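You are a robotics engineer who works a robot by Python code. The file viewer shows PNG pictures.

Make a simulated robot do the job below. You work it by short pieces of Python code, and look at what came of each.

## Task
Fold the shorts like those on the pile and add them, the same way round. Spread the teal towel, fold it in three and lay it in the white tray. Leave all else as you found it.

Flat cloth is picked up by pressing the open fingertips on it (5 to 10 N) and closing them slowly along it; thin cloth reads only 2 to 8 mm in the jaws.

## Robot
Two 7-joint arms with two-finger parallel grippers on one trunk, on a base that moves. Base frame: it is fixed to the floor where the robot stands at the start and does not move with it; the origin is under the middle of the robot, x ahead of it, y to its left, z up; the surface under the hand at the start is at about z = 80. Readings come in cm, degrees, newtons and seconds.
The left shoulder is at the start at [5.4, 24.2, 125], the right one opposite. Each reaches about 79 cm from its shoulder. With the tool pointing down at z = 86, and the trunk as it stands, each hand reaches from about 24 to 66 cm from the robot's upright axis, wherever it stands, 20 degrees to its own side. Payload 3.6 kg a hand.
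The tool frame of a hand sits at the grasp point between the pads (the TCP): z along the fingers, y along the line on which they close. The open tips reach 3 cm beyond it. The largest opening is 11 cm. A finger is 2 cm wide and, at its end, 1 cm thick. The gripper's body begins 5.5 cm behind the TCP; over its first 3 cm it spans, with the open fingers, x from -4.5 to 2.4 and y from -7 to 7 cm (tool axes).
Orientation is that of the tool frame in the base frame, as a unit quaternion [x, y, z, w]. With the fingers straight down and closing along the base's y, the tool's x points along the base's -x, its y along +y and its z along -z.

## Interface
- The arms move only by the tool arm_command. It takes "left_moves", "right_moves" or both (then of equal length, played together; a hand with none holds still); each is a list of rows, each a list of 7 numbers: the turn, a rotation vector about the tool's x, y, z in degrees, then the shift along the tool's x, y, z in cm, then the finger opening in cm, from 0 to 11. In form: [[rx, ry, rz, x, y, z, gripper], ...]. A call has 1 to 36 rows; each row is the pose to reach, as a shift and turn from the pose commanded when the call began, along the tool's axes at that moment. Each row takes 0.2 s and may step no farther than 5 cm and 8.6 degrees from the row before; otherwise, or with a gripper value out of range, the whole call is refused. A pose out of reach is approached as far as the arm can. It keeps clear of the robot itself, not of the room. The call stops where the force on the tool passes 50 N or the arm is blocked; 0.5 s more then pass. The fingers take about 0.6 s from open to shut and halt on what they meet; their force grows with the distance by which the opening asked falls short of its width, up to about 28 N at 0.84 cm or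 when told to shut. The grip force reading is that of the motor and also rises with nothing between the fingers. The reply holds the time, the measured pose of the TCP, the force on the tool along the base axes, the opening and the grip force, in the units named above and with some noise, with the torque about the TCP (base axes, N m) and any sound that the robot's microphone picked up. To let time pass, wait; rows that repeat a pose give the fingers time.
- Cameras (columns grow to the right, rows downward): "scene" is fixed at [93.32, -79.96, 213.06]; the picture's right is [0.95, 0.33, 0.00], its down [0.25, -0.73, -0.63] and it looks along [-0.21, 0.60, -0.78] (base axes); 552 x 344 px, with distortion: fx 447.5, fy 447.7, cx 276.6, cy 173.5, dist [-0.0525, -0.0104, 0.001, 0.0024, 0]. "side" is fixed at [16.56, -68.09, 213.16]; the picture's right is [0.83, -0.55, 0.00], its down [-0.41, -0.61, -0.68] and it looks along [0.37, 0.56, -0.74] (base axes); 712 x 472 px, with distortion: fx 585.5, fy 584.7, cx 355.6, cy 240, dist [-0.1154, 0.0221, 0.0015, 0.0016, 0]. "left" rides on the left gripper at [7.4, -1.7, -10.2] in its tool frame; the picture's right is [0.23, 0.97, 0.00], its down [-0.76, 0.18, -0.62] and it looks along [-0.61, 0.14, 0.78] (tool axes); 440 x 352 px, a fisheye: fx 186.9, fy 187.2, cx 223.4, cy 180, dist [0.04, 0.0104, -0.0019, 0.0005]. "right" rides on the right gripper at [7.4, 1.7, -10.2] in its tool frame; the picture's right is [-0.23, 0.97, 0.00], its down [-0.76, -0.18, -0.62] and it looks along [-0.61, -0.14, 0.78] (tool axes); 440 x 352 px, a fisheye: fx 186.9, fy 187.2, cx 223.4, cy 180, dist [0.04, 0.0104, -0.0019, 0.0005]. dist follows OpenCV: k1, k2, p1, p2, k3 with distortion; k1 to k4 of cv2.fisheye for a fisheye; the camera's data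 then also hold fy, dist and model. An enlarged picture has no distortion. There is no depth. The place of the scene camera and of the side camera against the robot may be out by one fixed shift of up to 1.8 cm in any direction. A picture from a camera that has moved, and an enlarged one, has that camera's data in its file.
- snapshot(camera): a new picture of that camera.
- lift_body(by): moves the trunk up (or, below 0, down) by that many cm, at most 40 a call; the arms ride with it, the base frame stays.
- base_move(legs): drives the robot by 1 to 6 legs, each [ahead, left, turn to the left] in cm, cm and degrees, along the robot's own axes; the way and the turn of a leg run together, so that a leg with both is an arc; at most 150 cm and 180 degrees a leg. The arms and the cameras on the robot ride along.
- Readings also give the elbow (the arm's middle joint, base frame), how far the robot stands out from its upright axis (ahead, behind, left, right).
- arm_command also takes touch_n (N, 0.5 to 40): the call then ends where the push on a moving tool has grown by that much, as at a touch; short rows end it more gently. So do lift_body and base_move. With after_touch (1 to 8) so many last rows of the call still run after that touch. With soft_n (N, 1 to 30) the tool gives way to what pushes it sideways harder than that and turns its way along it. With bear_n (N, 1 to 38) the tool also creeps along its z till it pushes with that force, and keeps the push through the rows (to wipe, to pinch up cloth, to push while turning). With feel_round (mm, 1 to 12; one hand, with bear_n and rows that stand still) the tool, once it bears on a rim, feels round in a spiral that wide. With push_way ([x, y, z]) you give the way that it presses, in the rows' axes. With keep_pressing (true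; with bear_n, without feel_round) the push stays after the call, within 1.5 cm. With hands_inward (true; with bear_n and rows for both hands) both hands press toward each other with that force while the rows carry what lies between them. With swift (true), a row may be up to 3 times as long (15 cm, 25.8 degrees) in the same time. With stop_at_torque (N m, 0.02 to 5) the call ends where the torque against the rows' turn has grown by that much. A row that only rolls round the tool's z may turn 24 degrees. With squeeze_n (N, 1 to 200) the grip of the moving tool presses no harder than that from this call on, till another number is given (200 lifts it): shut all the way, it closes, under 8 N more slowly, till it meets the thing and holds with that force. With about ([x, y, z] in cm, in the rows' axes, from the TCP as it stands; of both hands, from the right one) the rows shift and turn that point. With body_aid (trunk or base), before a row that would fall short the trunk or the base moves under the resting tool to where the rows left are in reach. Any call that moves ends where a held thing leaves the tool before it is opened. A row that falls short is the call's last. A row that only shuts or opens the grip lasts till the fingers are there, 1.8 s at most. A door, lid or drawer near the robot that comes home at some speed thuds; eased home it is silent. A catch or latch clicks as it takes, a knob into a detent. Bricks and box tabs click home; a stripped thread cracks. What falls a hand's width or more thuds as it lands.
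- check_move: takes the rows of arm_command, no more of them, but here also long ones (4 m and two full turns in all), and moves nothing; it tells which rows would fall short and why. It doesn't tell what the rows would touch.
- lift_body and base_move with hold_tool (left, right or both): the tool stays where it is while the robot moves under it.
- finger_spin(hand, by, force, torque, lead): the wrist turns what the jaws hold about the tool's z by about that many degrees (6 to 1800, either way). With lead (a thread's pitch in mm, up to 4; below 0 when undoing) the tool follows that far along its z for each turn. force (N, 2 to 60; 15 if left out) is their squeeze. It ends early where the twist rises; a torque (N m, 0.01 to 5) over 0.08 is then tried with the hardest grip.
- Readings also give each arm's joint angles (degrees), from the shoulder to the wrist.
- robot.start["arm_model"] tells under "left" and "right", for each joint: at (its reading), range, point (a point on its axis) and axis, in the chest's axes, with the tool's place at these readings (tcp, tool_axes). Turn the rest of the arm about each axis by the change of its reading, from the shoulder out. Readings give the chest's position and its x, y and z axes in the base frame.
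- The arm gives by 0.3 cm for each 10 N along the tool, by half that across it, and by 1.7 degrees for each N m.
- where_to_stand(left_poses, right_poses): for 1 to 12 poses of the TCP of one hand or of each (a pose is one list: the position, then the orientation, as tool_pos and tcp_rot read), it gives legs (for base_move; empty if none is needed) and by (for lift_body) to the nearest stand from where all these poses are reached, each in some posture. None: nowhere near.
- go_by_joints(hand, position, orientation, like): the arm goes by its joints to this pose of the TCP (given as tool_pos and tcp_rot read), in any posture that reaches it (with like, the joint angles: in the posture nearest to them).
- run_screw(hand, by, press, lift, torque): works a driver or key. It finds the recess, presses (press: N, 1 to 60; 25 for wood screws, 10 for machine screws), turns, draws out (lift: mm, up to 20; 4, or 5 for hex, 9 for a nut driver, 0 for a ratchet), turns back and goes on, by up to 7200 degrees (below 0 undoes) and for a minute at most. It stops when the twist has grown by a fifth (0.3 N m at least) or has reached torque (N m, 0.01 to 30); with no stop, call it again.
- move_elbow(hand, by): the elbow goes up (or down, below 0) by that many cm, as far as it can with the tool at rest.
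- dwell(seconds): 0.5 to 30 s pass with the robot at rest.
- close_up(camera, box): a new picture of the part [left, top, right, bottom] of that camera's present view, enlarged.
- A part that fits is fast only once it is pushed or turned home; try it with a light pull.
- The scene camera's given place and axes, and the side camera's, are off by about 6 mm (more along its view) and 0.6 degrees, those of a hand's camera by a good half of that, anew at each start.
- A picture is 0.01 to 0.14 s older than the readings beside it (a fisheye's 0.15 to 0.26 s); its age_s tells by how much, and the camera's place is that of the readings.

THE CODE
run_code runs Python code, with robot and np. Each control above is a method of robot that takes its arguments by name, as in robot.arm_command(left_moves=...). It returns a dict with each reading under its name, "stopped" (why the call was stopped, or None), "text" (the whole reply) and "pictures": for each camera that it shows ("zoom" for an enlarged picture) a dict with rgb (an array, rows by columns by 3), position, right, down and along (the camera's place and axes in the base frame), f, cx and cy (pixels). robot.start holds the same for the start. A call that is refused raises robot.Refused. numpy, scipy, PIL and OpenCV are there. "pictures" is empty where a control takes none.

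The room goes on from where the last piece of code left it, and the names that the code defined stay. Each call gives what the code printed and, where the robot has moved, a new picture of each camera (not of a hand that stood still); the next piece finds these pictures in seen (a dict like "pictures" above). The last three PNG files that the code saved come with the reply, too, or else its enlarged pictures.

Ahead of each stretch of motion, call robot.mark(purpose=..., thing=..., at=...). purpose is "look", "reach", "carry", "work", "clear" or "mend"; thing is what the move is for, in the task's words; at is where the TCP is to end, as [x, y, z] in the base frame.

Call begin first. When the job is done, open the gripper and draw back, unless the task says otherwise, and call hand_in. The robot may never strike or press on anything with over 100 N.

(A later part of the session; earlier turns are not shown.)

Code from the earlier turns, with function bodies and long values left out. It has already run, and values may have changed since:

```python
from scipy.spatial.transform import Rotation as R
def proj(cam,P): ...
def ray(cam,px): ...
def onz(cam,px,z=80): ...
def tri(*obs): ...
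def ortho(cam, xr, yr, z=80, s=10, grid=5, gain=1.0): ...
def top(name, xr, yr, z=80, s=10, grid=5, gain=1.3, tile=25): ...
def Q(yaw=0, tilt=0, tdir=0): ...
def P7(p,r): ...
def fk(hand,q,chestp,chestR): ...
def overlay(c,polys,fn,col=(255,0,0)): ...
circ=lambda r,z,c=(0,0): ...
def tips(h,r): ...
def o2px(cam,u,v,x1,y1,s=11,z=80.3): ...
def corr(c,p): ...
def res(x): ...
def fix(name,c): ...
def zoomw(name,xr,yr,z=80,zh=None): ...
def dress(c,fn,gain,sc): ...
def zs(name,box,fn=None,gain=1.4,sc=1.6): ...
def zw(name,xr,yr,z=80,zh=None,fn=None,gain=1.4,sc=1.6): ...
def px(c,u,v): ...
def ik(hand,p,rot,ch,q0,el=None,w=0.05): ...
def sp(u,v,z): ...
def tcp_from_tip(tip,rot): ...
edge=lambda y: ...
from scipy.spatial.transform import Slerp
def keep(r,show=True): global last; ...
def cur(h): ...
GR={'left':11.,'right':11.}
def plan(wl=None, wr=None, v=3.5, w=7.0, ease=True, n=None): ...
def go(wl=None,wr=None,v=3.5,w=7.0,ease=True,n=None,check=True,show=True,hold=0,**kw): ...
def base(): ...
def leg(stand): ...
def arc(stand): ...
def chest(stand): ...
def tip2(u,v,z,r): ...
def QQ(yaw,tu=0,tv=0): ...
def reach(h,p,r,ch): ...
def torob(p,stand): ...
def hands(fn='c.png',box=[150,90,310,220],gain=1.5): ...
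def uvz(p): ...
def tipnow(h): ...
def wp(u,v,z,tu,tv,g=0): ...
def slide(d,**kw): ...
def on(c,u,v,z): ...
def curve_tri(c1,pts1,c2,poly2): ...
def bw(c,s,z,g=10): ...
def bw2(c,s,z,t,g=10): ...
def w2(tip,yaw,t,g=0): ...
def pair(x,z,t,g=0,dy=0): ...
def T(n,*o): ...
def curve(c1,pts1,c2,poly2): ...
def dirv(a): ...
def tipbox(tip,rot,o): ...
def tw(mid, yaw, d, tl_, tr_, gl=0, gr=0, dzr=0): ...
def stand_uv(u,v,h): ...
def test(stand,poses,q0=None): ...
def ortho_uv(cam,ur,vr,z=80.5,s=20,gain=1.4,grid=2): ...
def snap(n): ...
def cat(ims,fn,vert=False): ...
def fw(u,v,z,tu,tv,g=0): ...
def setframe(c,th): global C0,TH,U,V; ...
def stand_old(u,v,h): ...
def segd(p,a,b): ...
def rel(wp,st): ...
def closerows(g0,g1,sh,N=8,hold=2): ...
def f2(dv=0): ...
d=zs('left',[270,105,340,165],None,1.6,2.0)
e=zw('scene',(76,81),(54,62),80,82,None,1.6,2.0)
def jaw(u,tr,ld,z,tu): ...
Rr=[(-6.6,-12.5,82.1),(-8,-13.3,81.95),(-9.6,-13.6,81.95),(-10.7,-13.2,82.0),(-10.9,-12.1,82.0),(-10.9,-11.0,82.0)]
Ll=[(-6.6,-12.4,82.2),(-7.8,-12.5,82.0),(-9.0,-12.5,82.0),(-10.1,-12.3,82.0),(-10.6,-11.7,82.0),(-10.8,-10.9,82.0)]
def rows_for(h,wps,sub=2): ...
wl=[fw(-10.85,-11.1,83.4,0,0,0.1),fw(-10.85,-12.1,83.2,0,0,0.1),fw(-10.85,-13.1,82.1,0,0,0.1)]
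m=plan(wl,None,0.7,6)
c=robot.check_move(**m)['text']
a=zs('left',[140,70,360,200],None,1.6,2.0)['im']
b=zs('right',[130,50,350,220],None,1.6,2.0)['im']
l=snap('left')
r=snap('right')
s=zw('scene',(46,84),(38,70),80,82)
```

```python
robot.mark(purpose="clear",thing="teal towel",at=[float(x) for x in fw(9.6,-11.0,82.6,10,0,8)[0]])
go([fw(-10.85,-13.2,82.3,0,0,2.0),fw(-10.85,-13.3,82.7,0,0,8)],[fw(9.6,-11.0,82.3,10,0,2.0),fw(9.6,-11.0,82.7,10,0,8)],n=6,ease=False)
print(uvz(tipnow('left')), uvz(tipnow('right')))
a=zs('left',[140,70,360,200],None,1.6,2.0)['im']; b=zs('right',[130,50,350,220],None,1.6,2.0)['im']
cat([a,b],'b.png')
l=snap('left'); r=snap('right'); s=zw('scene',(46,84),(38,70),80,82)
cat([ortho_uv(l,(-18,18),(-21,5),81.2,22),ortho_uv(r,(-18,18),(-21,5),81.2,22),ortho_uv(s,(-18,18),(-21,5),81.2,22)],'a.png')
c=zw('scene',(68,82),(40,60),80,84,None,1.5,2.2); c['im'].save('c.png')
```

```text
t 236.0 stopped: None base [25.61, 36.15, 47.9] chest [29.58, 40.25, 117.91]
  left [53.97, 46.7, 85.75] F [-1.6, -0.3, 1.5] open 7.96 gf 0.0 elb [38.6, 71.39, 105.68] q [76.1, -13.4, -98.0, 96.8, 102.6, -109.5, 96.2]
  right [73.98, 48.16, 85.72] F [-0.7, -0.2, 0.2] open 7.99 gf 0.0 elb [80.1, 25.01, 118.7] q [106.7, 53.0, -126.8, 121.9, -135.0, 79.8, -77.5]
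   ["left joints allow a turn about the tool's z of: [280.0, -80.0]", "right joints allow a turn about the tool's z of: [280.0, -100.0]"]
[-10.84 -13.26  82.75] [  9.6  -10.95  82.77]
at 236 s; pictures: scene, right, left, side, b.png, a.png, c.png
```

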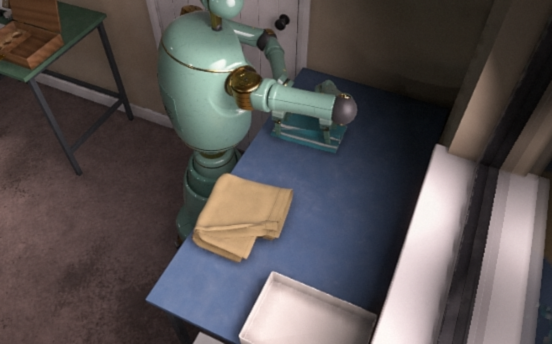

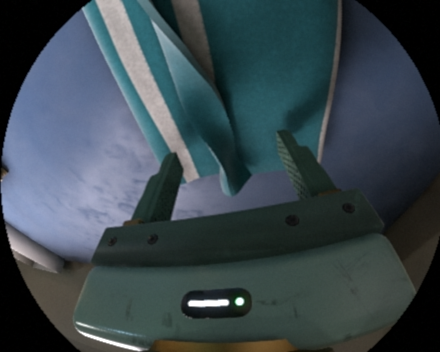

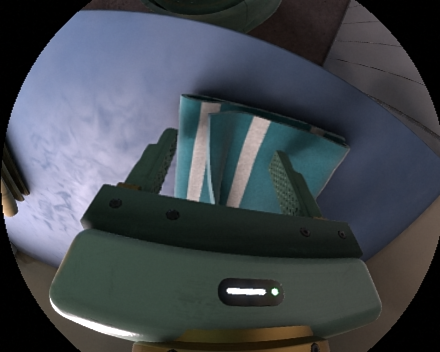

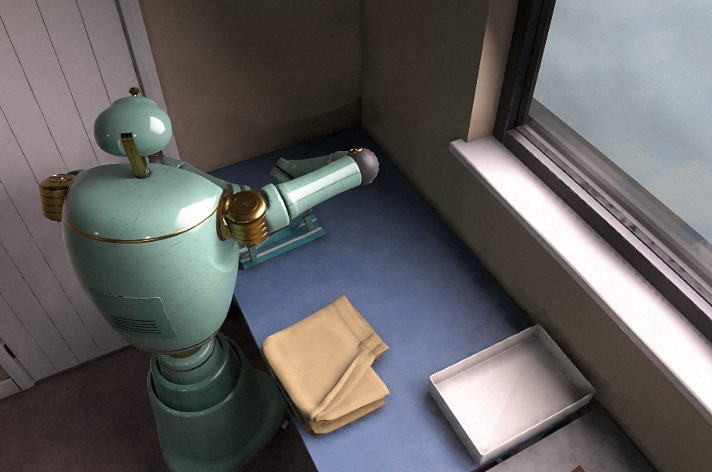

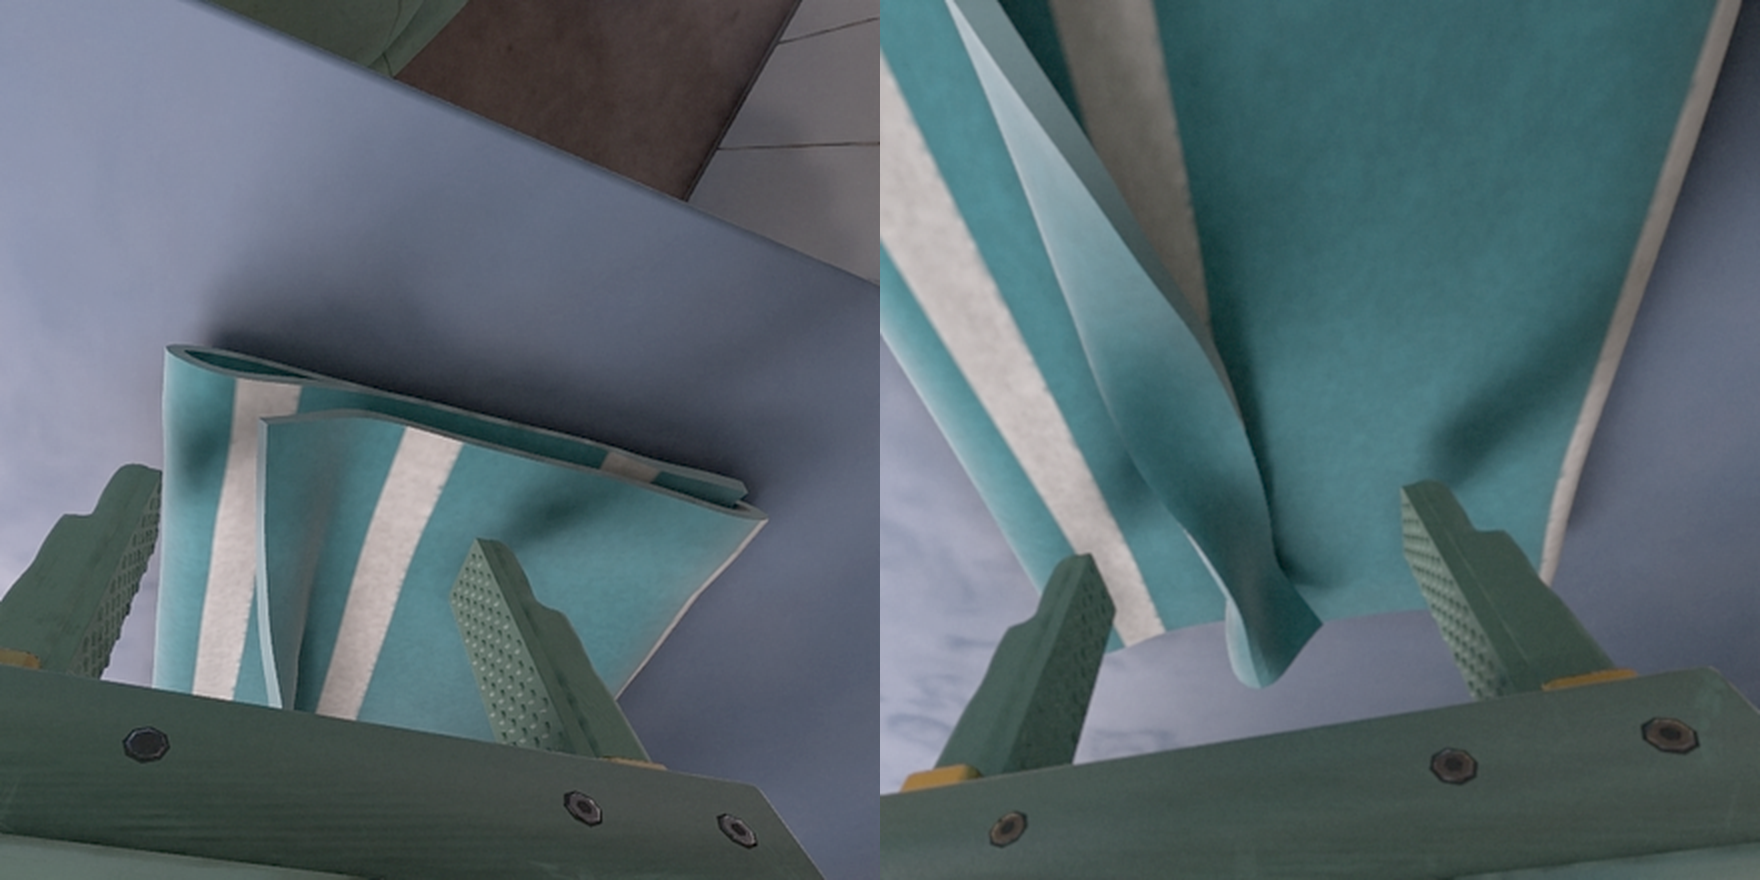

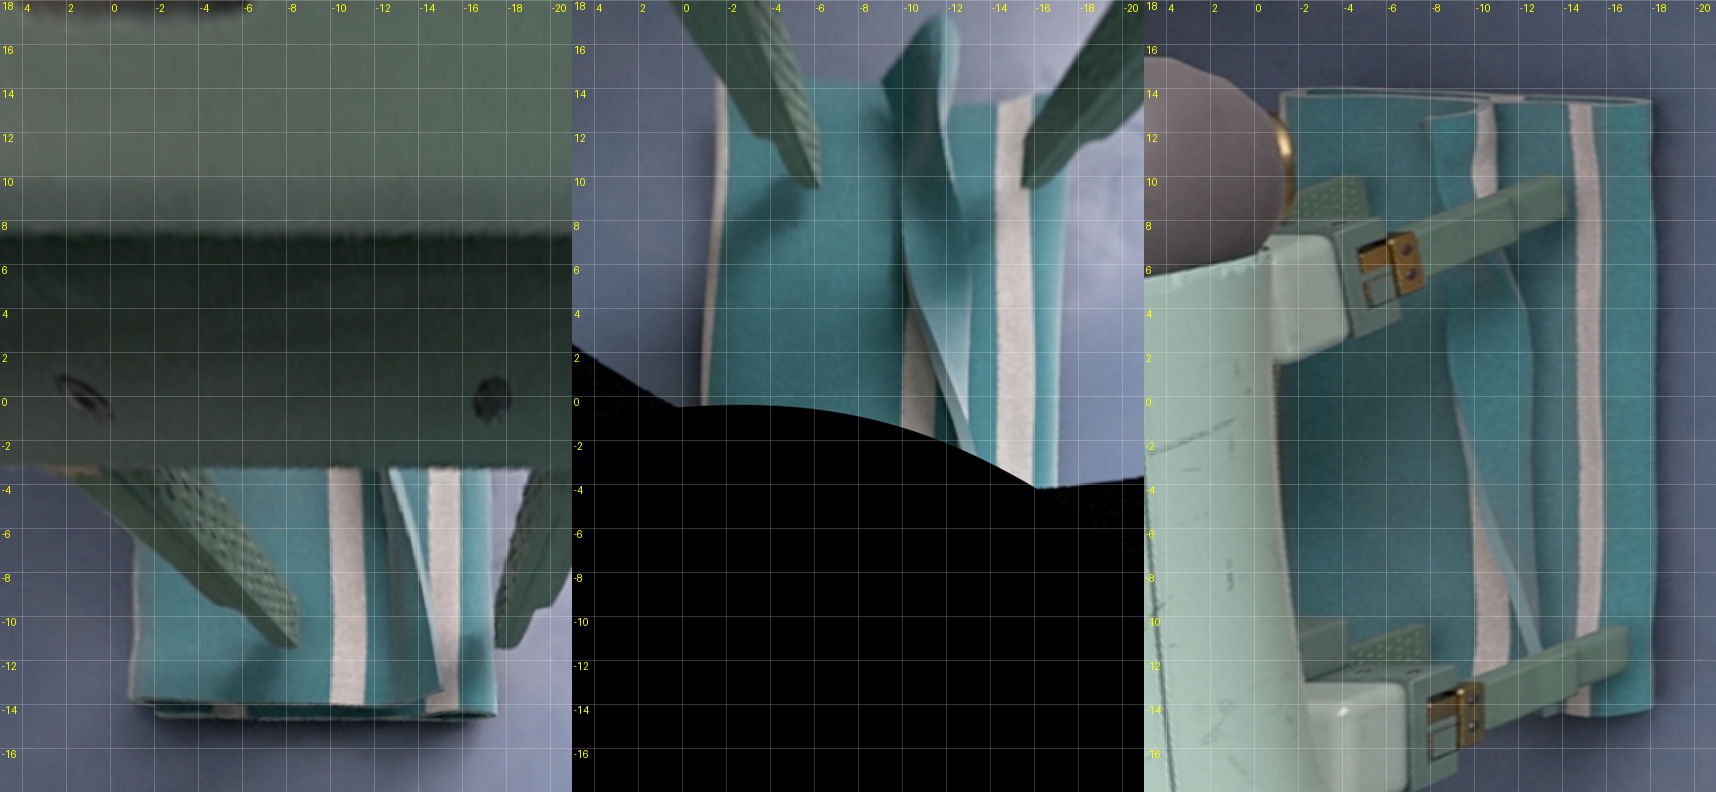

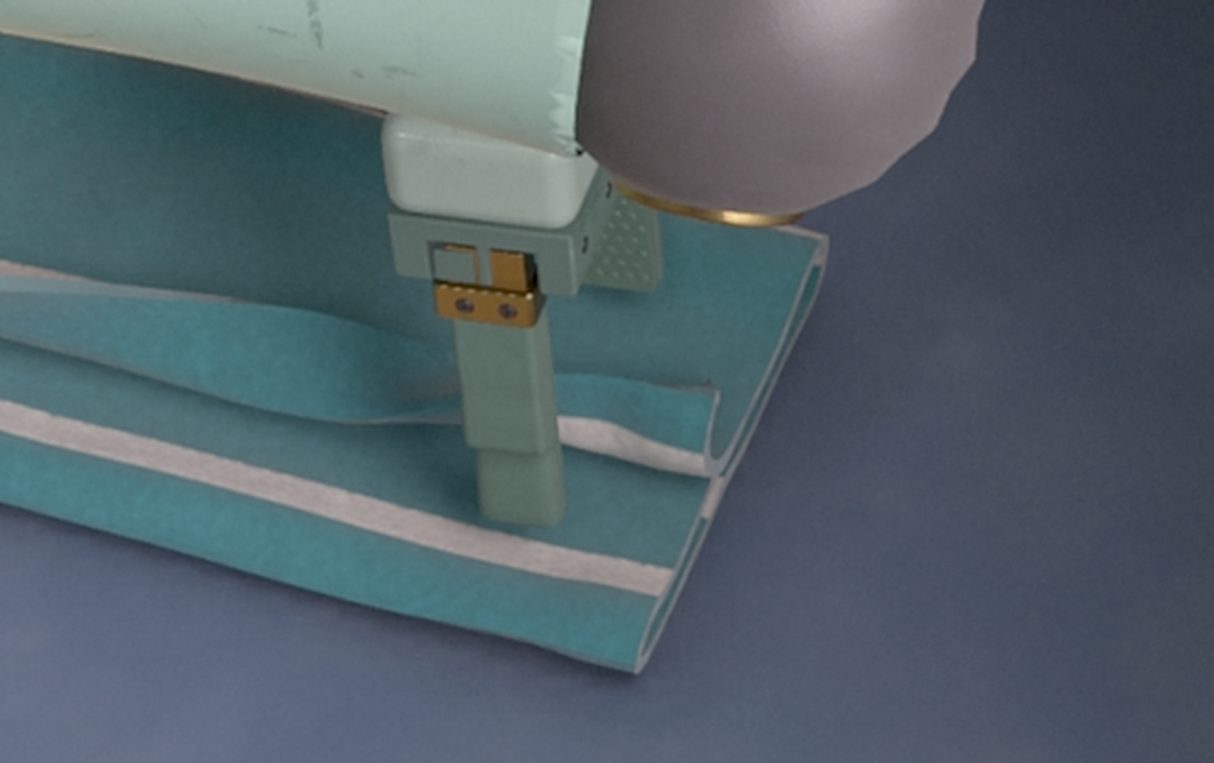

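```python
def sweepwp(u,tr,g,z,tu,tv):
    # tr: inner face of the +V finger, z: its tip height
    a=np.radians(tv); return fw(u,tr-g/2*np.cos(a),z-g/2*np.sin(a),tu,tv,g)
w1=[sweepwp(9.8,-7.4,8,81.85,10,-5)]
w2=[sweepwp(9.8,-11.5,7,81.85,10,-6),sweepwp(9.8,-15.6,5,81.95,10,-6)]
print(robot.check_move(**plan([fw(-7.8,-12.4,81.55,0,0,8)]*3,w1+w2,1.2,5))['text'])
robot.mark(purpose="work",thing="teal towel",at=[float(x) for x in w2[-1][0]])
if go([fw(-7.8,-12.4,81.5,0,0,8)],w1,v=1.0,w=3,show=False):
    keep(robot.arm_command(left_moves=[[0,0,0,0,0,0,8]]*4,bear_n=4.5,keep_pressing=True))
    print(uvz(tipnow('left')), uvz(tipnow('right')))
hands('b.png',[120,70,330,220],1.7)
```

```text
every row is in reach
t 239.0 stopped: None base [25.61, 36.15, 47.9] chest [29.58, 40.25, 117.91]
  left [57.05, 47.45, 84.28] F [-2.2, -0.5, 2.4] open 7.96 gf 0.0 elb [38.9, 70.07, 104.98] q [74.1, -15.4, -97.0, 87.4, 100.5, -107.9, 88.9]
  right [74.24, 47.86, 85.14] F [-0.9, -0.3, 0.4] open 7.99 gf 0.1 elb [80.01, 26.41, 118.71] q [106.5, 50.3, -127.5, 118.8, -131.7, 81.9, -80.9]
   ["left joints allow a turn about the tool's z of: [260.0, -90.0]"]
[ -7.8  -12.39  81.28] [  9.85 -11.46  82.19]
at 239 s; pictures: scene, right, left, side, b.png
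```

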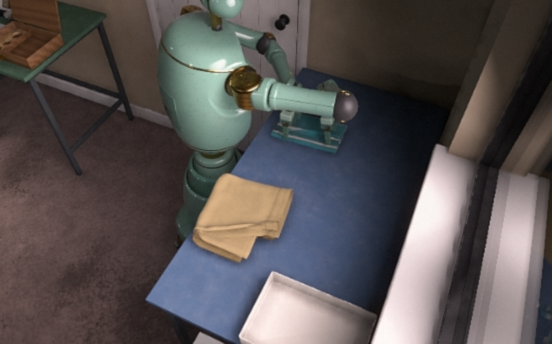

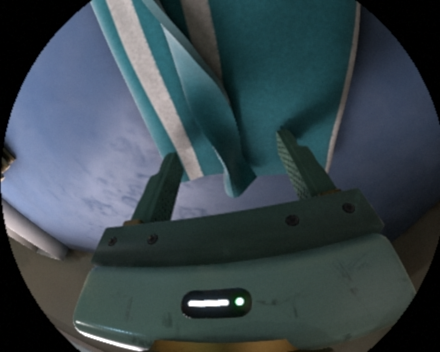

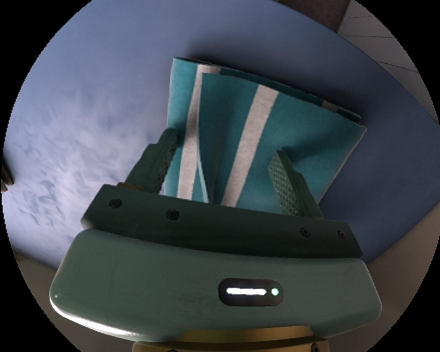

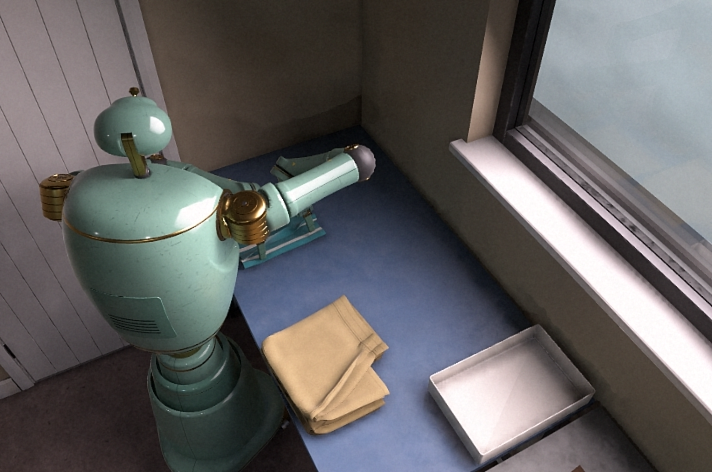

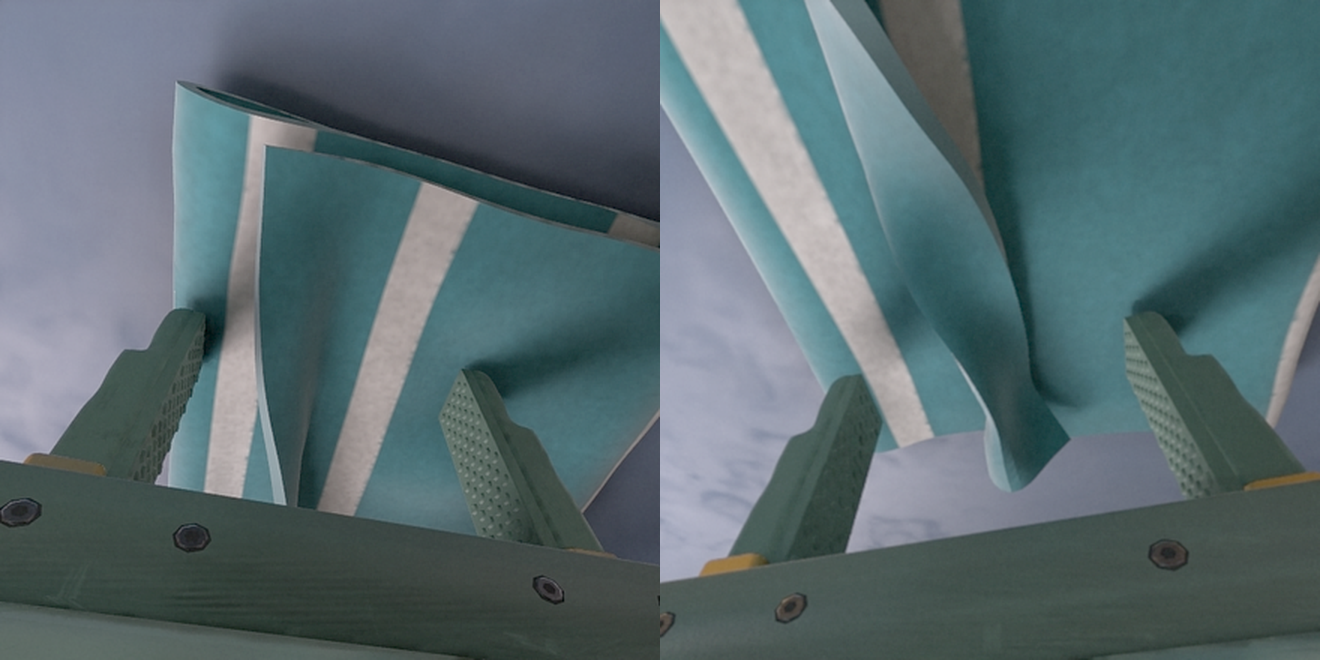

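```python
go(None,w2,v=0.8,w=3)
print(uvz(tipnow('left')), uvz(tipnow('right')))
a=zs('left',[140,40,370,200],None,1.6,2.0)['im']; b=zs('right',[150,30,400,220],None,1.6,2.0)['im']
cat([a,b],'b.png')
c=zw('scene',(50,82),(38,60),80,84,None,1.5,2.2); c['im'].save('c.png')
```

```text
t 241.6 stopped: None base [25.6, 36.15, 47.9] chest [29.55, 40.23, 117.94]
  left [57.03, 47.42, 84.07] F [-1.6, -0.6, 4.2] open 7.96 gf 0.2 elb [38.9, 70.0, 104.91] q [73.8, -15.5, -97.1, 87.2, 100.1, -107.7, 88.6]
  right [73.8, 41.37, 85.1] F [-1.1, 0.1, 0.3] open 5.1 gf 0.1 elb [79.61, 20.0, 118.1] q [107.0, 62.0, -130.4, 128.2, -139.9, 85.6, -83.3]
   ["right joints allow a turn about the tool's z of: [280.0, -90.0]"]
[ -7.82 -12.41  81.07] [  9.71 -18.03  82.16]
at 242 s; pictures: scene, right, side, b.png, c.png
```

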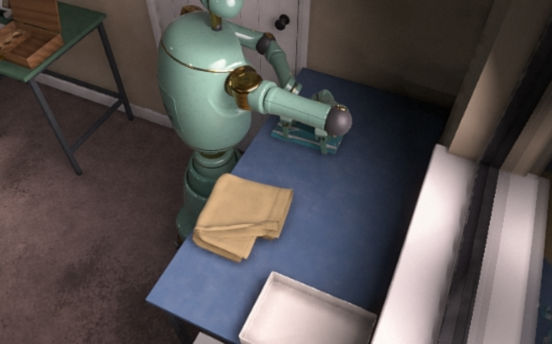

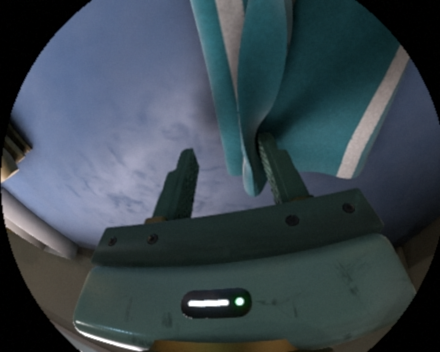

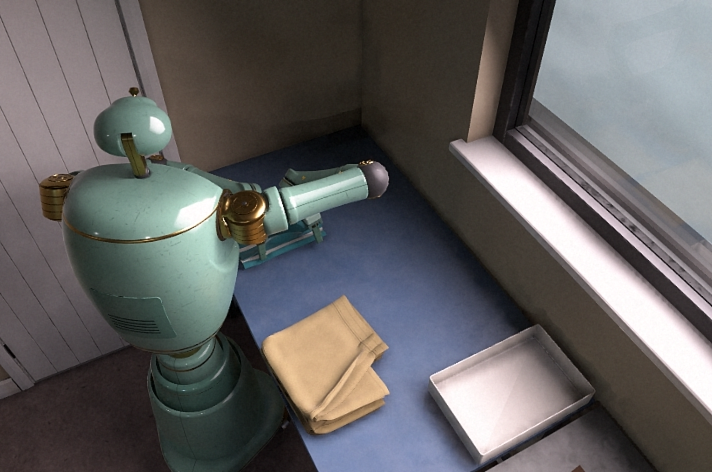

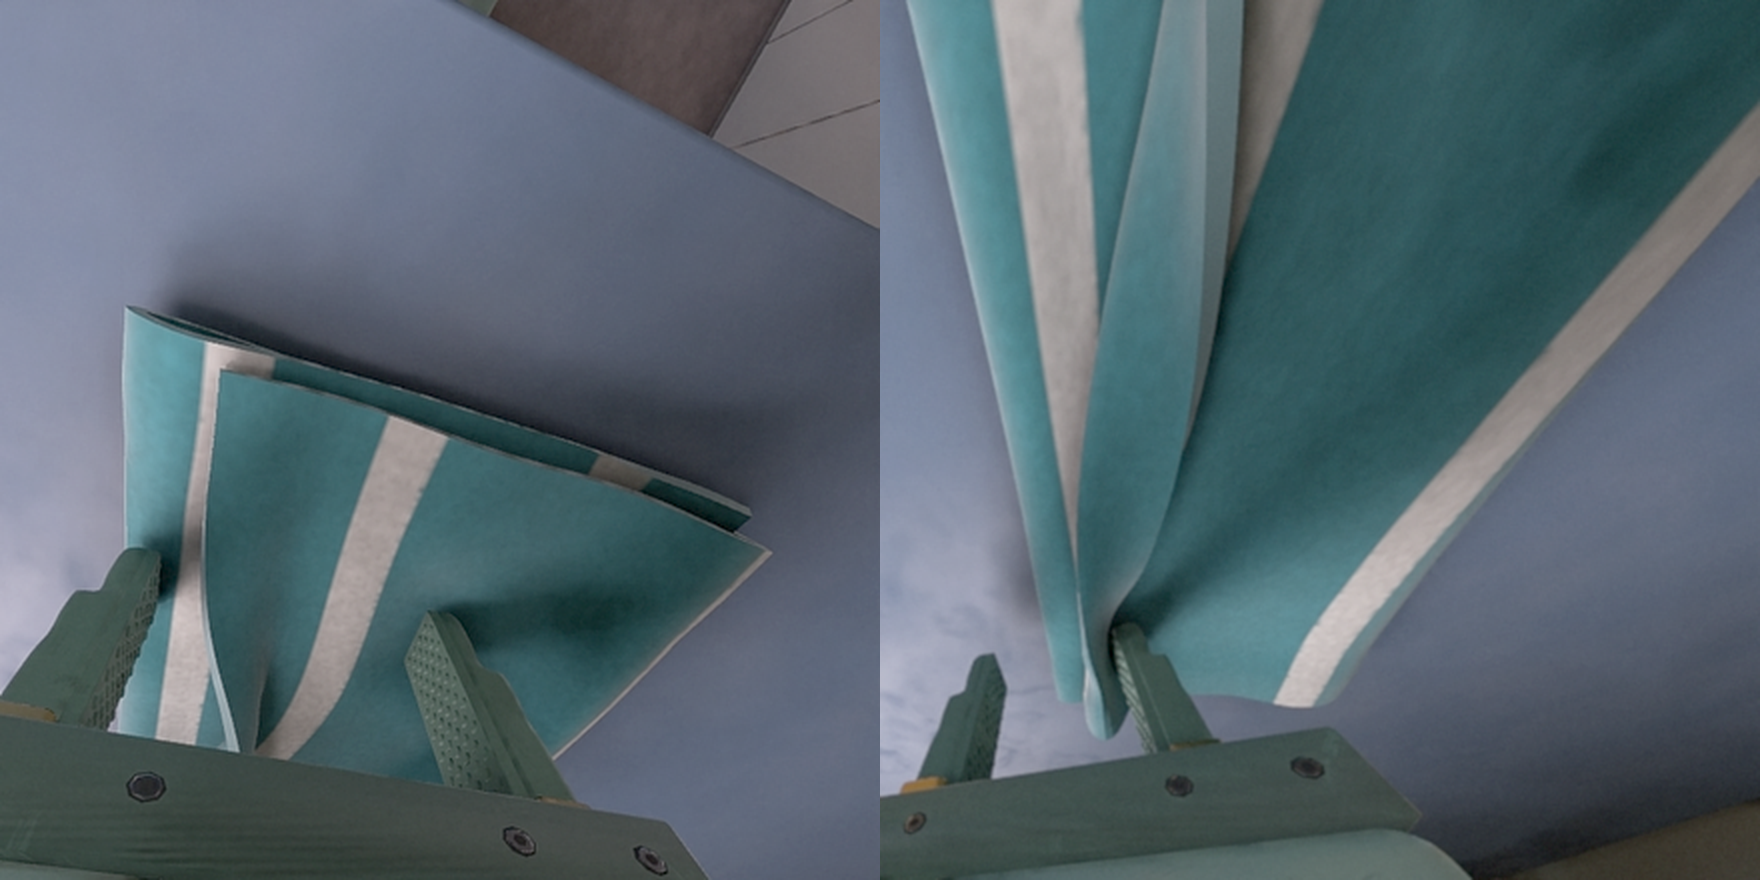

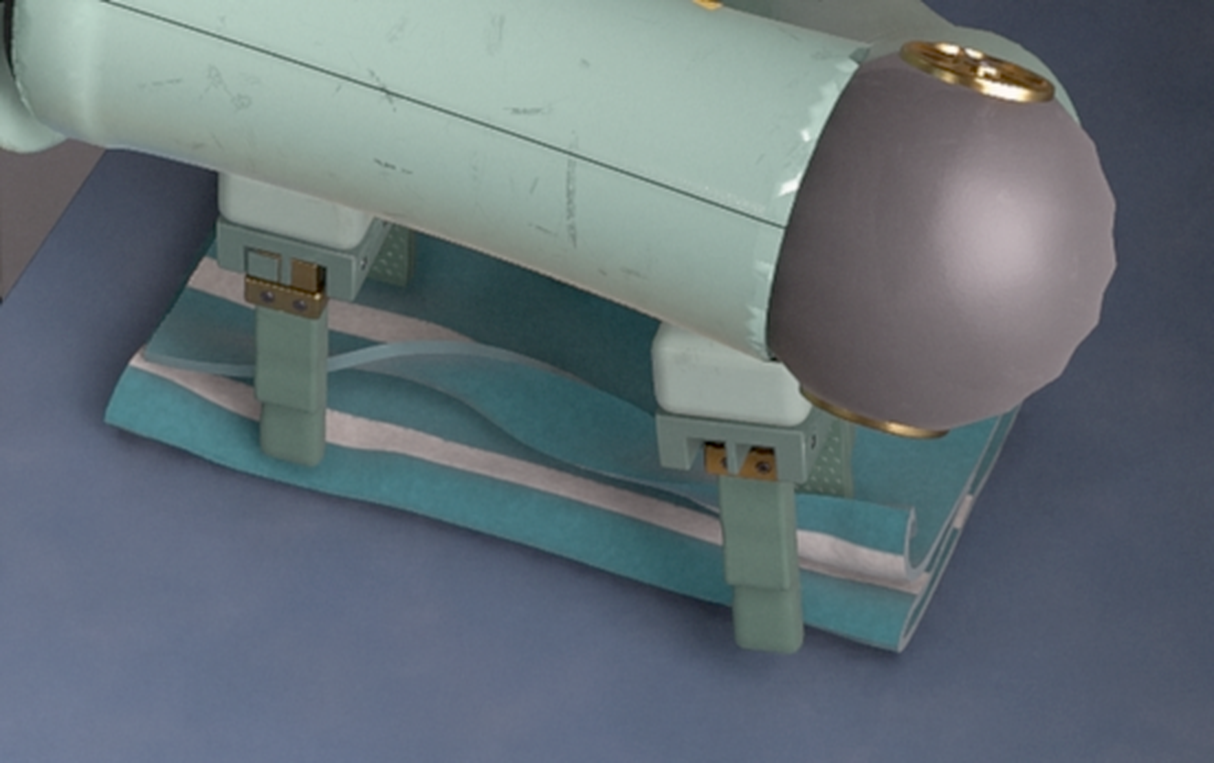

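```python
l=snap('left'); r=snap('right'); s=zw('scene',(46,84),(36,66),80,82); s2=zw('side',(46,84),(36,66),80,82)
cat([ortho_uv(r,(-18,18),(-23,3),81.2,22),ortho_uv(s,(-18,18),(-23,3),81.2,22),ortho_uv(s2,(-18,18),(-23,3),81.2,22)],'a.png')
b=zs('right',[205,105,305,205],None,1.7,2.0)['im']
c=zw('scene',(72,81),(39,57),80,84,None,1.6,2.0)['im']
cat([b,c],'b.png')
d=zw('side',(66,81),(39,57),80,84,None,1.6,2.0)['im']; d.save('c.png')
```

```text
at 242 s; pictures: a.png, b.png, c.png
```

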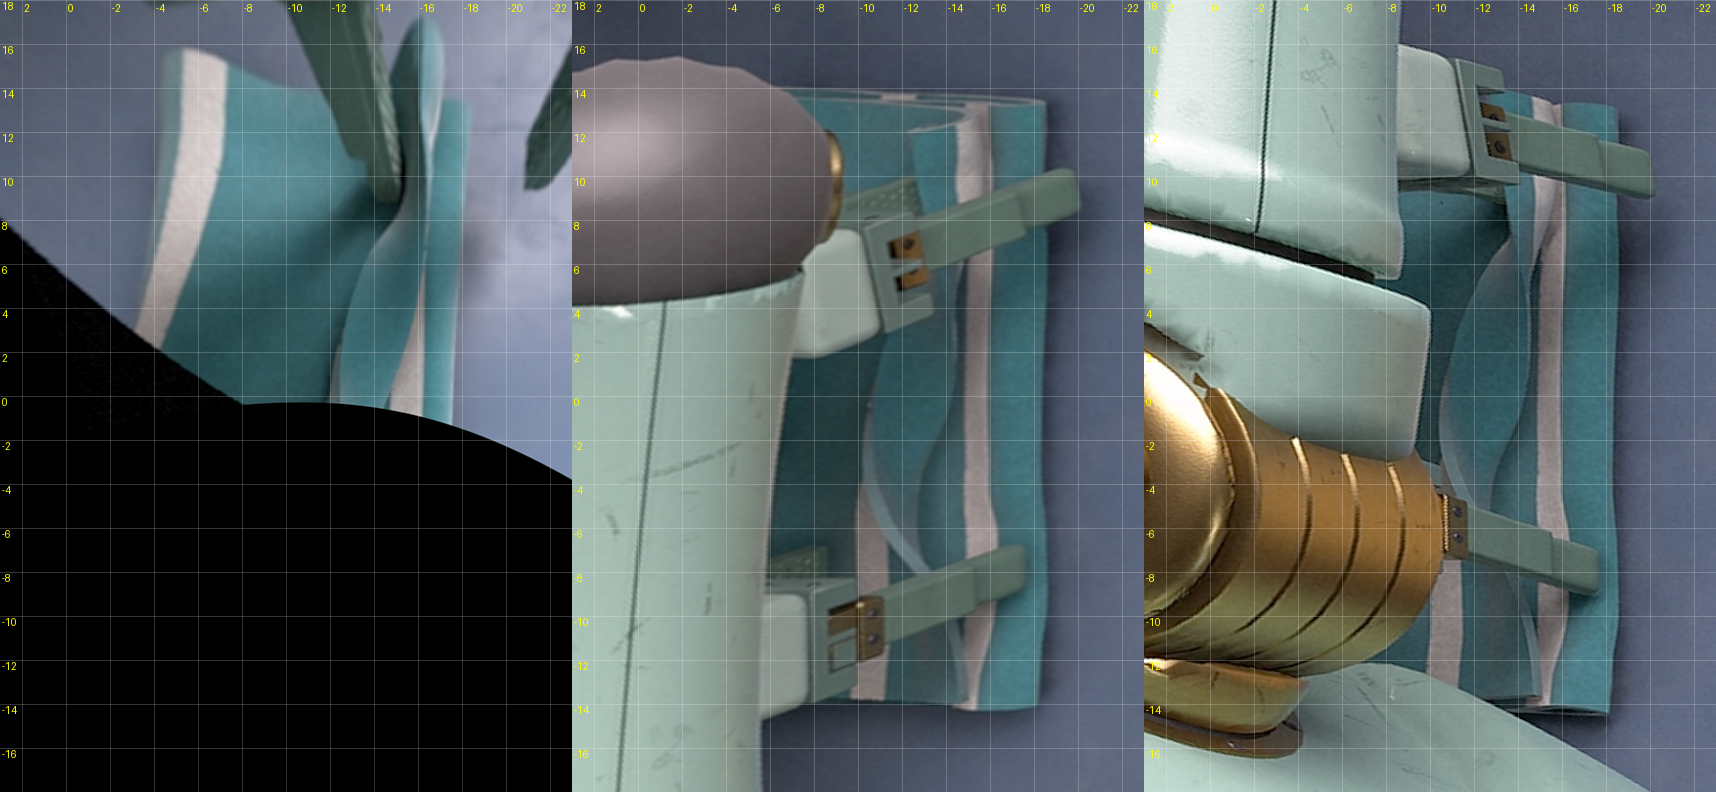

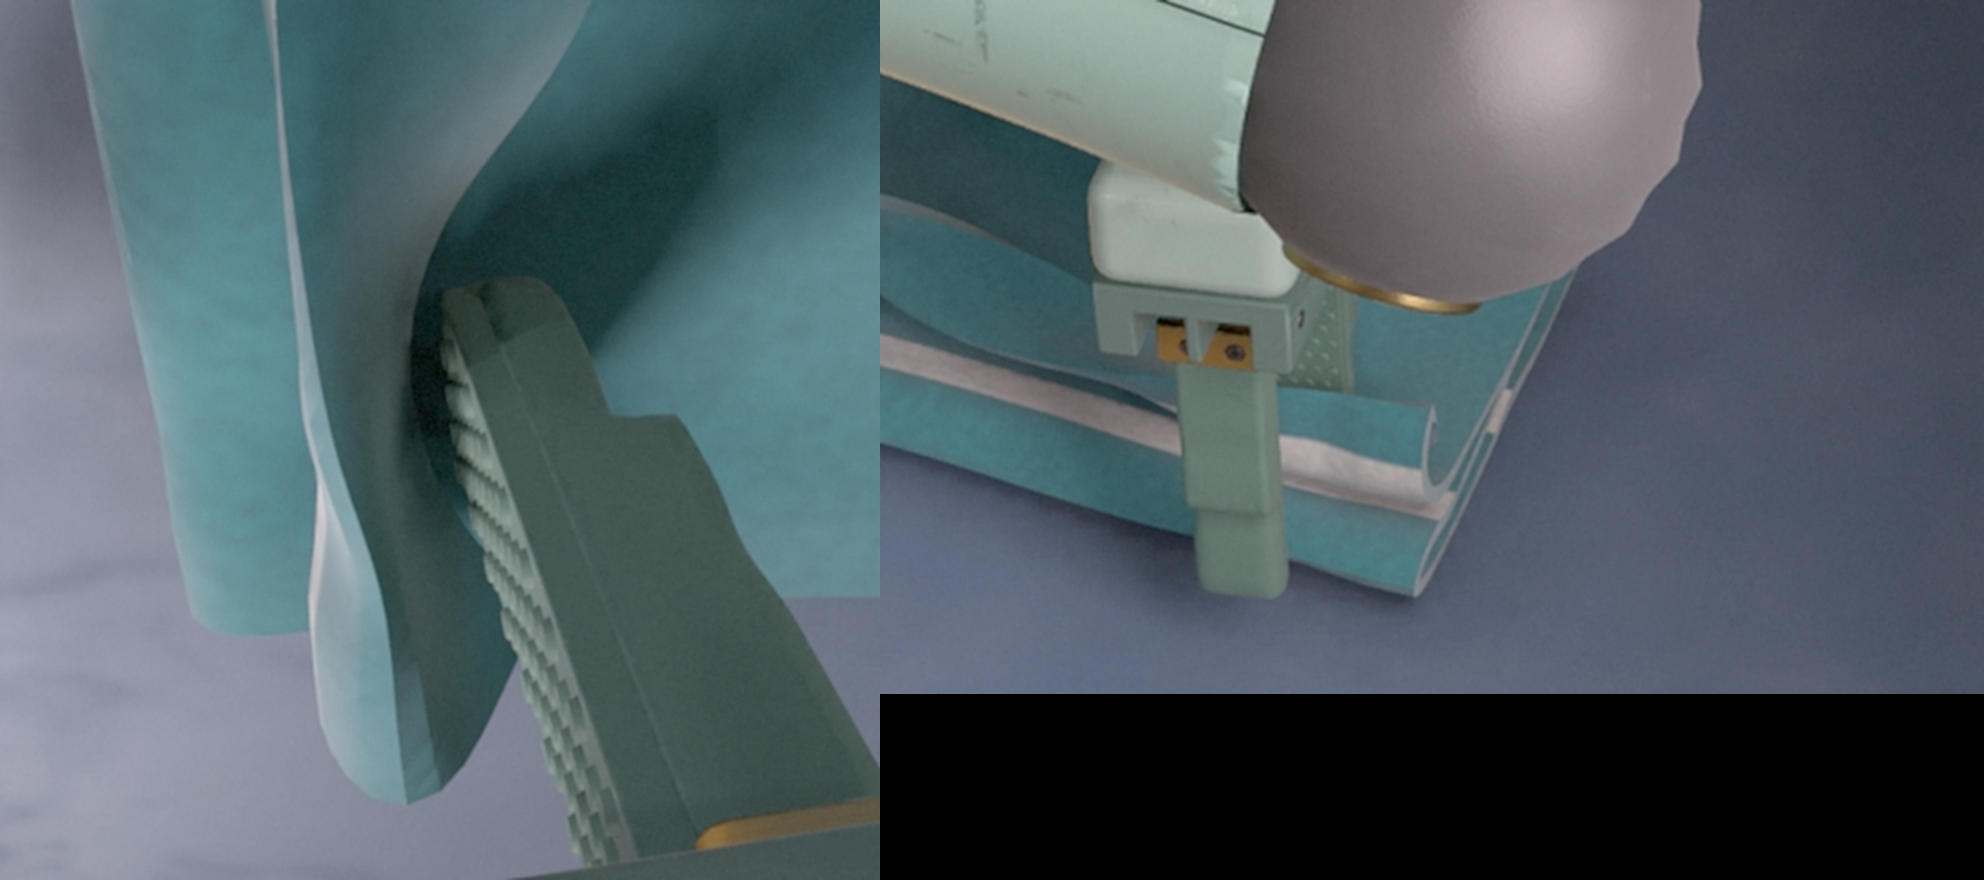

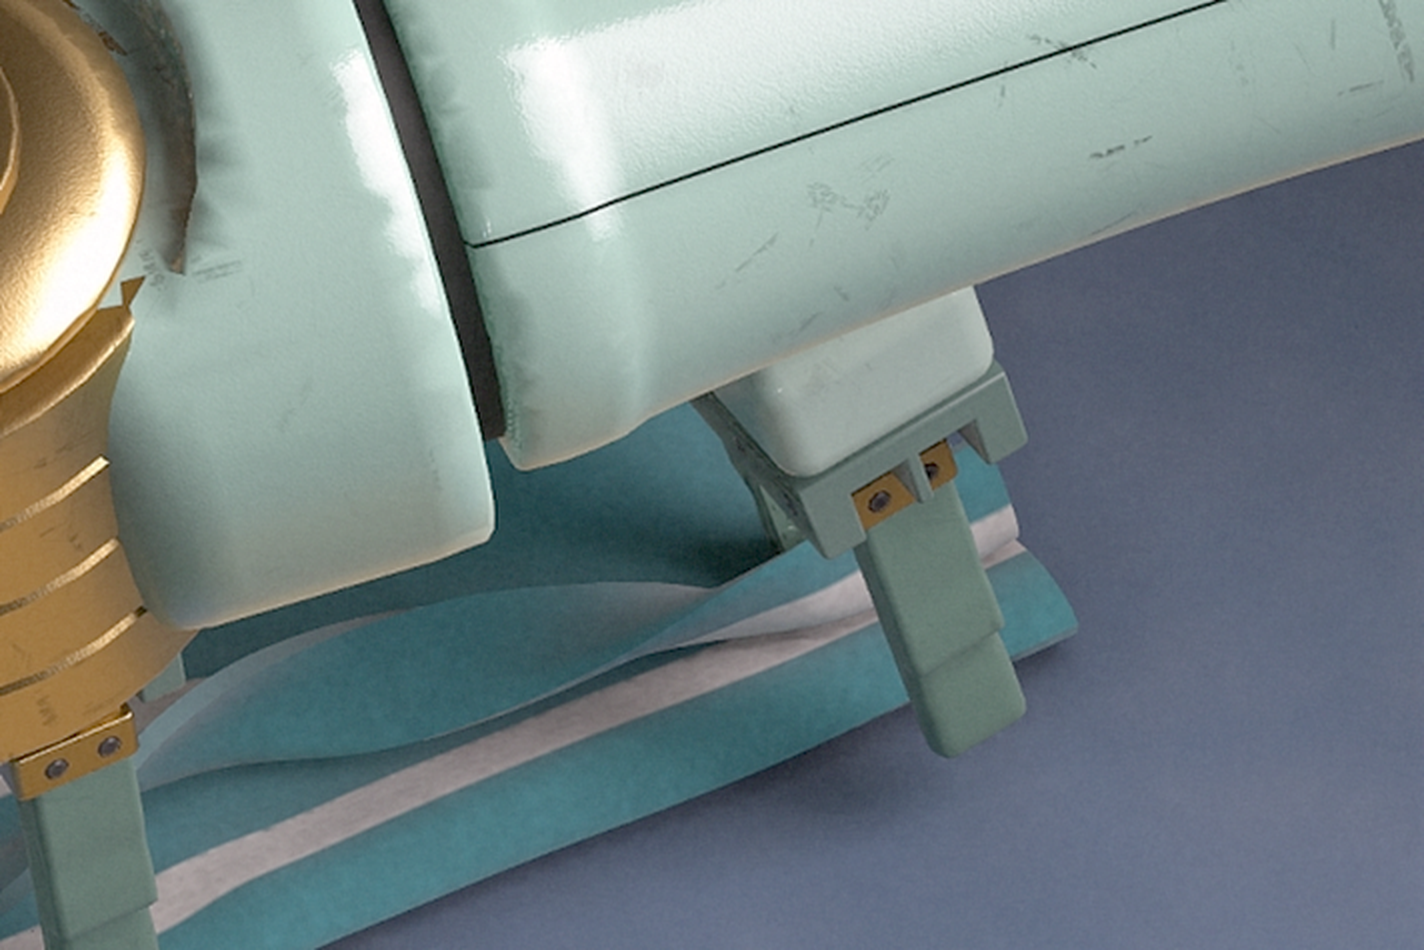

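```python
w=[fw(9.8,-15.8,82.6,7,-1,5.5),fw(9.8,-14.4,82.3,5,2,5.7),fw(9.8,-14.35,81.3,5,2,5.7)]
robot.mark(purpose="mend",thing="teal towel",at=[float(x) for x in fw(9.8,-11.7,81,5,2,11)[0]])
if go(None,w,v=1.0,w=4,show=False):
    keep(robot.arm_command(right_moves=[[0,0,0,0,0,0,5.7]]*5,bear_n=6))
print(uvz(tipnow('left')), uvz(tipnow('right')))
b=zs('right',[140,50,370,220],None,1.7,2.0)['im']
c=zw('scene',(68,81),(39,57),80,84,None,1.6,2.0)['im']
cat([b,c],'b.png')
```

```text
t 244.6 stopped: None base [25.61, 36.15, 47.9] chest [29.53, 40.22, 117.94]
  left [57.03, 47.41, 84.08] F [-1.9, -0.6, 4.2] open 7.96 gf 0.1 elb [38.9, 70.0, 104.91] q [73.8, -15.5, -97.2, 87.1, 100.1, -107.7, 88.6]
  right [74.36, 44.63, 83.98] F [-1.3, -0.9, 3.2] open 5.61 gf 0.1 elb [79.61, 19.78, 117.01] q [102.4, 62.6, -125.3, 123.3, -134.6, 74.7, -83.1]
   ["right joints allow a turn about the tool's z of: [290.0, -100.0]"]
[ -7.82 -12.41  81.08] [  9.88 -14.35  80.99]
at 245 s; pictures: scene, right, side, b.png
```

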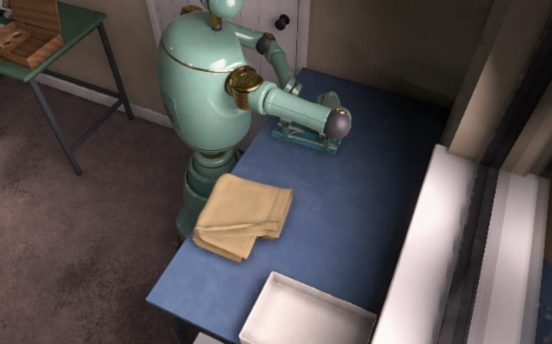

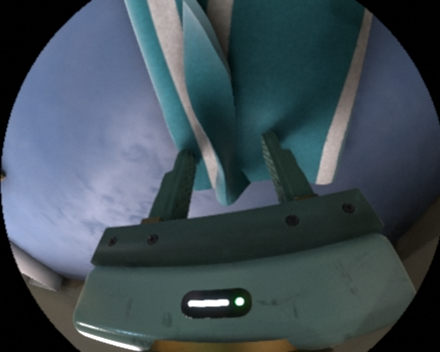

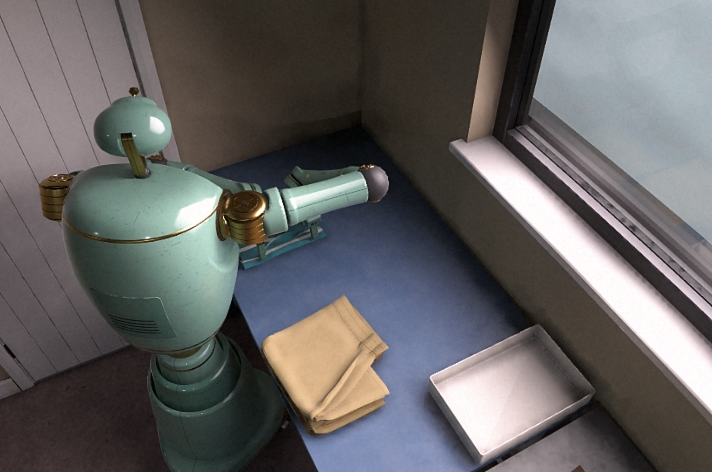

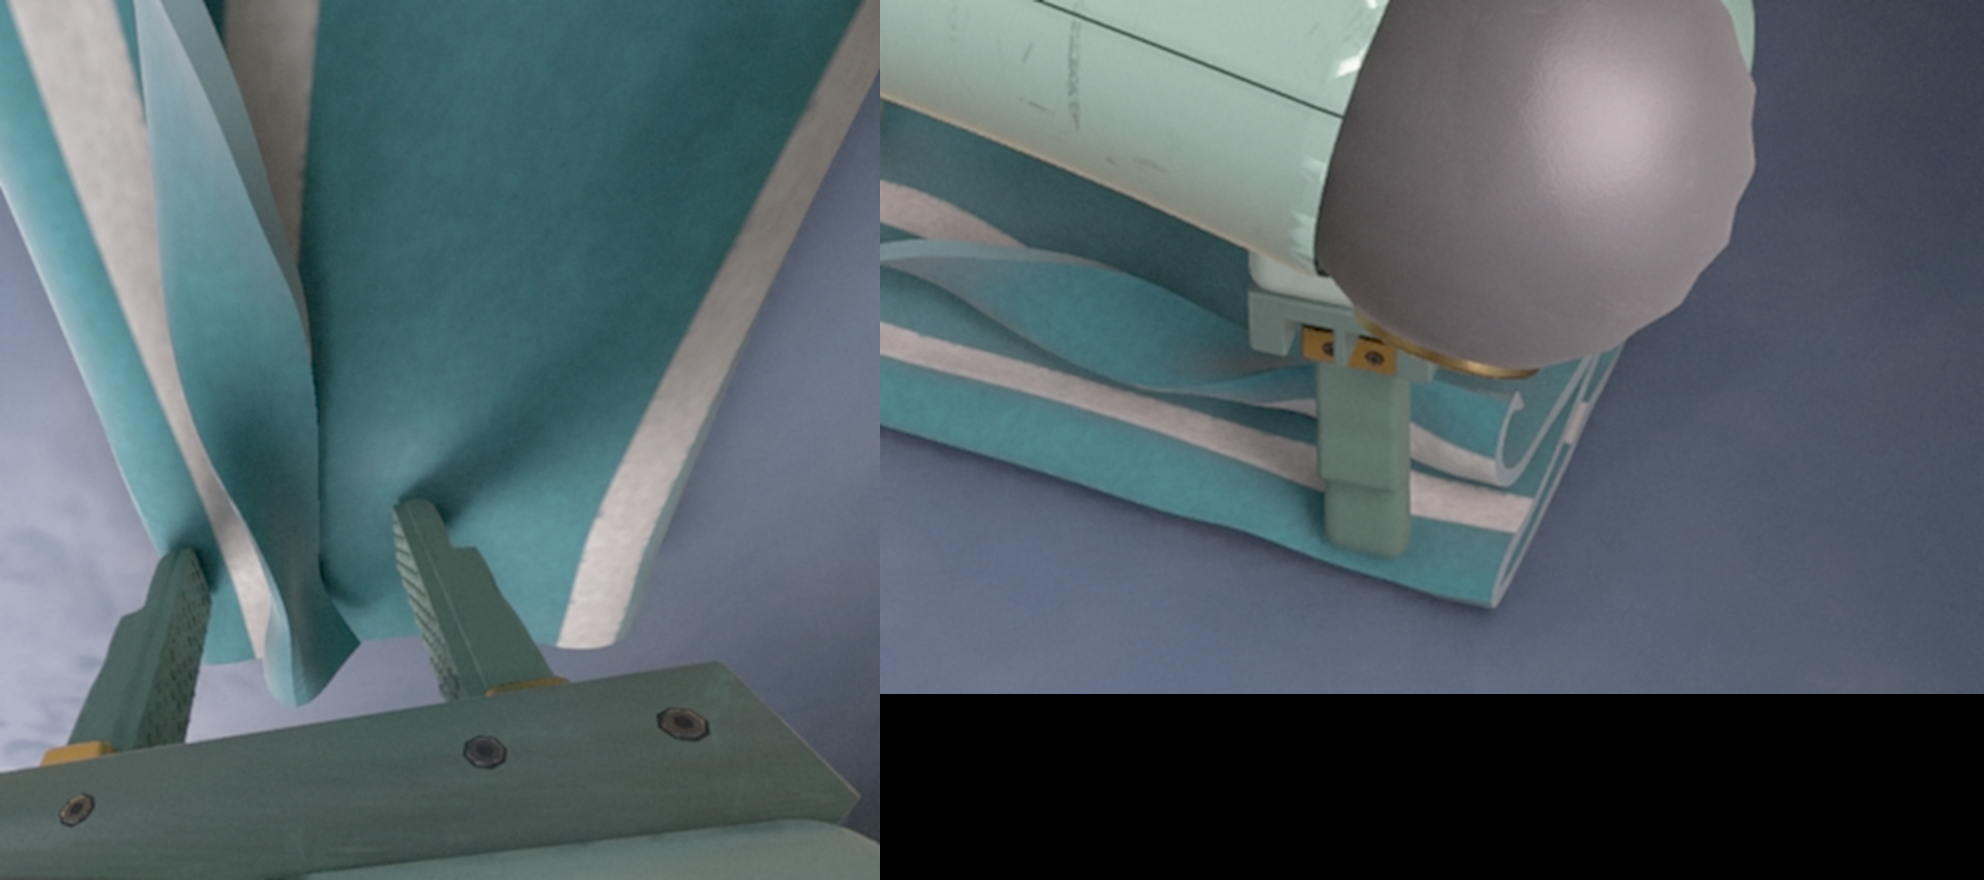

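```python
N=8; g0,g1=5.7,10.0
rows=[[0,0,0,0,(g1-g0)/2*(i+1)/N,0,g0+(g1-g0)*(i+1)/N] for i in range(N)]
keep(robot.arm_command(right_moves=rows,bear_n=5)); GR['right']=g1
print(uvz(tipnow('left')), uvz(tipnow('right')))
r=snap('right'); s=zw('scene',(46,84),(36,66),80,82)
cat([ortho_uv(r,(-18,18),(-23,3),81.2,22),ortho_uv(s,(-18,18),(-23,3),81.2,22)],'a.png')
b=zs('right',[130,40,370,220],None,1.7,2.0)['im']
c=zw('scene',(68,81),(39,57),80,84,None,1.6,2.0)['im']
cat([b,c],'b.png')
```

```text
t 246.6 stopped: None base [25.61, 36.15, 47.9] chest [29.53, 40.23, 117.94]
  left [57.03, 47.43, 84.07] F [-1.4, -0.7, 4.1] open 7.96 gf 0.1 elb [38.9, 70.0, 104.91] q [73.8, -15.5, -97.2, 87.1, 100.1, -107.7, 88.6]
  right [74.48, 46.73, 83.77] F [-1.1, -2.5, 4.0] open 10.0 gf 0.1 elb [79.8, 21.8, 116.79] q [101.2, 58.9, -123.6, 120.3, -133.2, 74.0, -82.2]
   ["right joints allow a turn about the tool's z of: [280.0, -100.0]"]
[ -7.82 -12.39  81.07] [  9.91 -12.23  80.78]
at 247 s; pictures: scene, right, side, a.png, b.png
```

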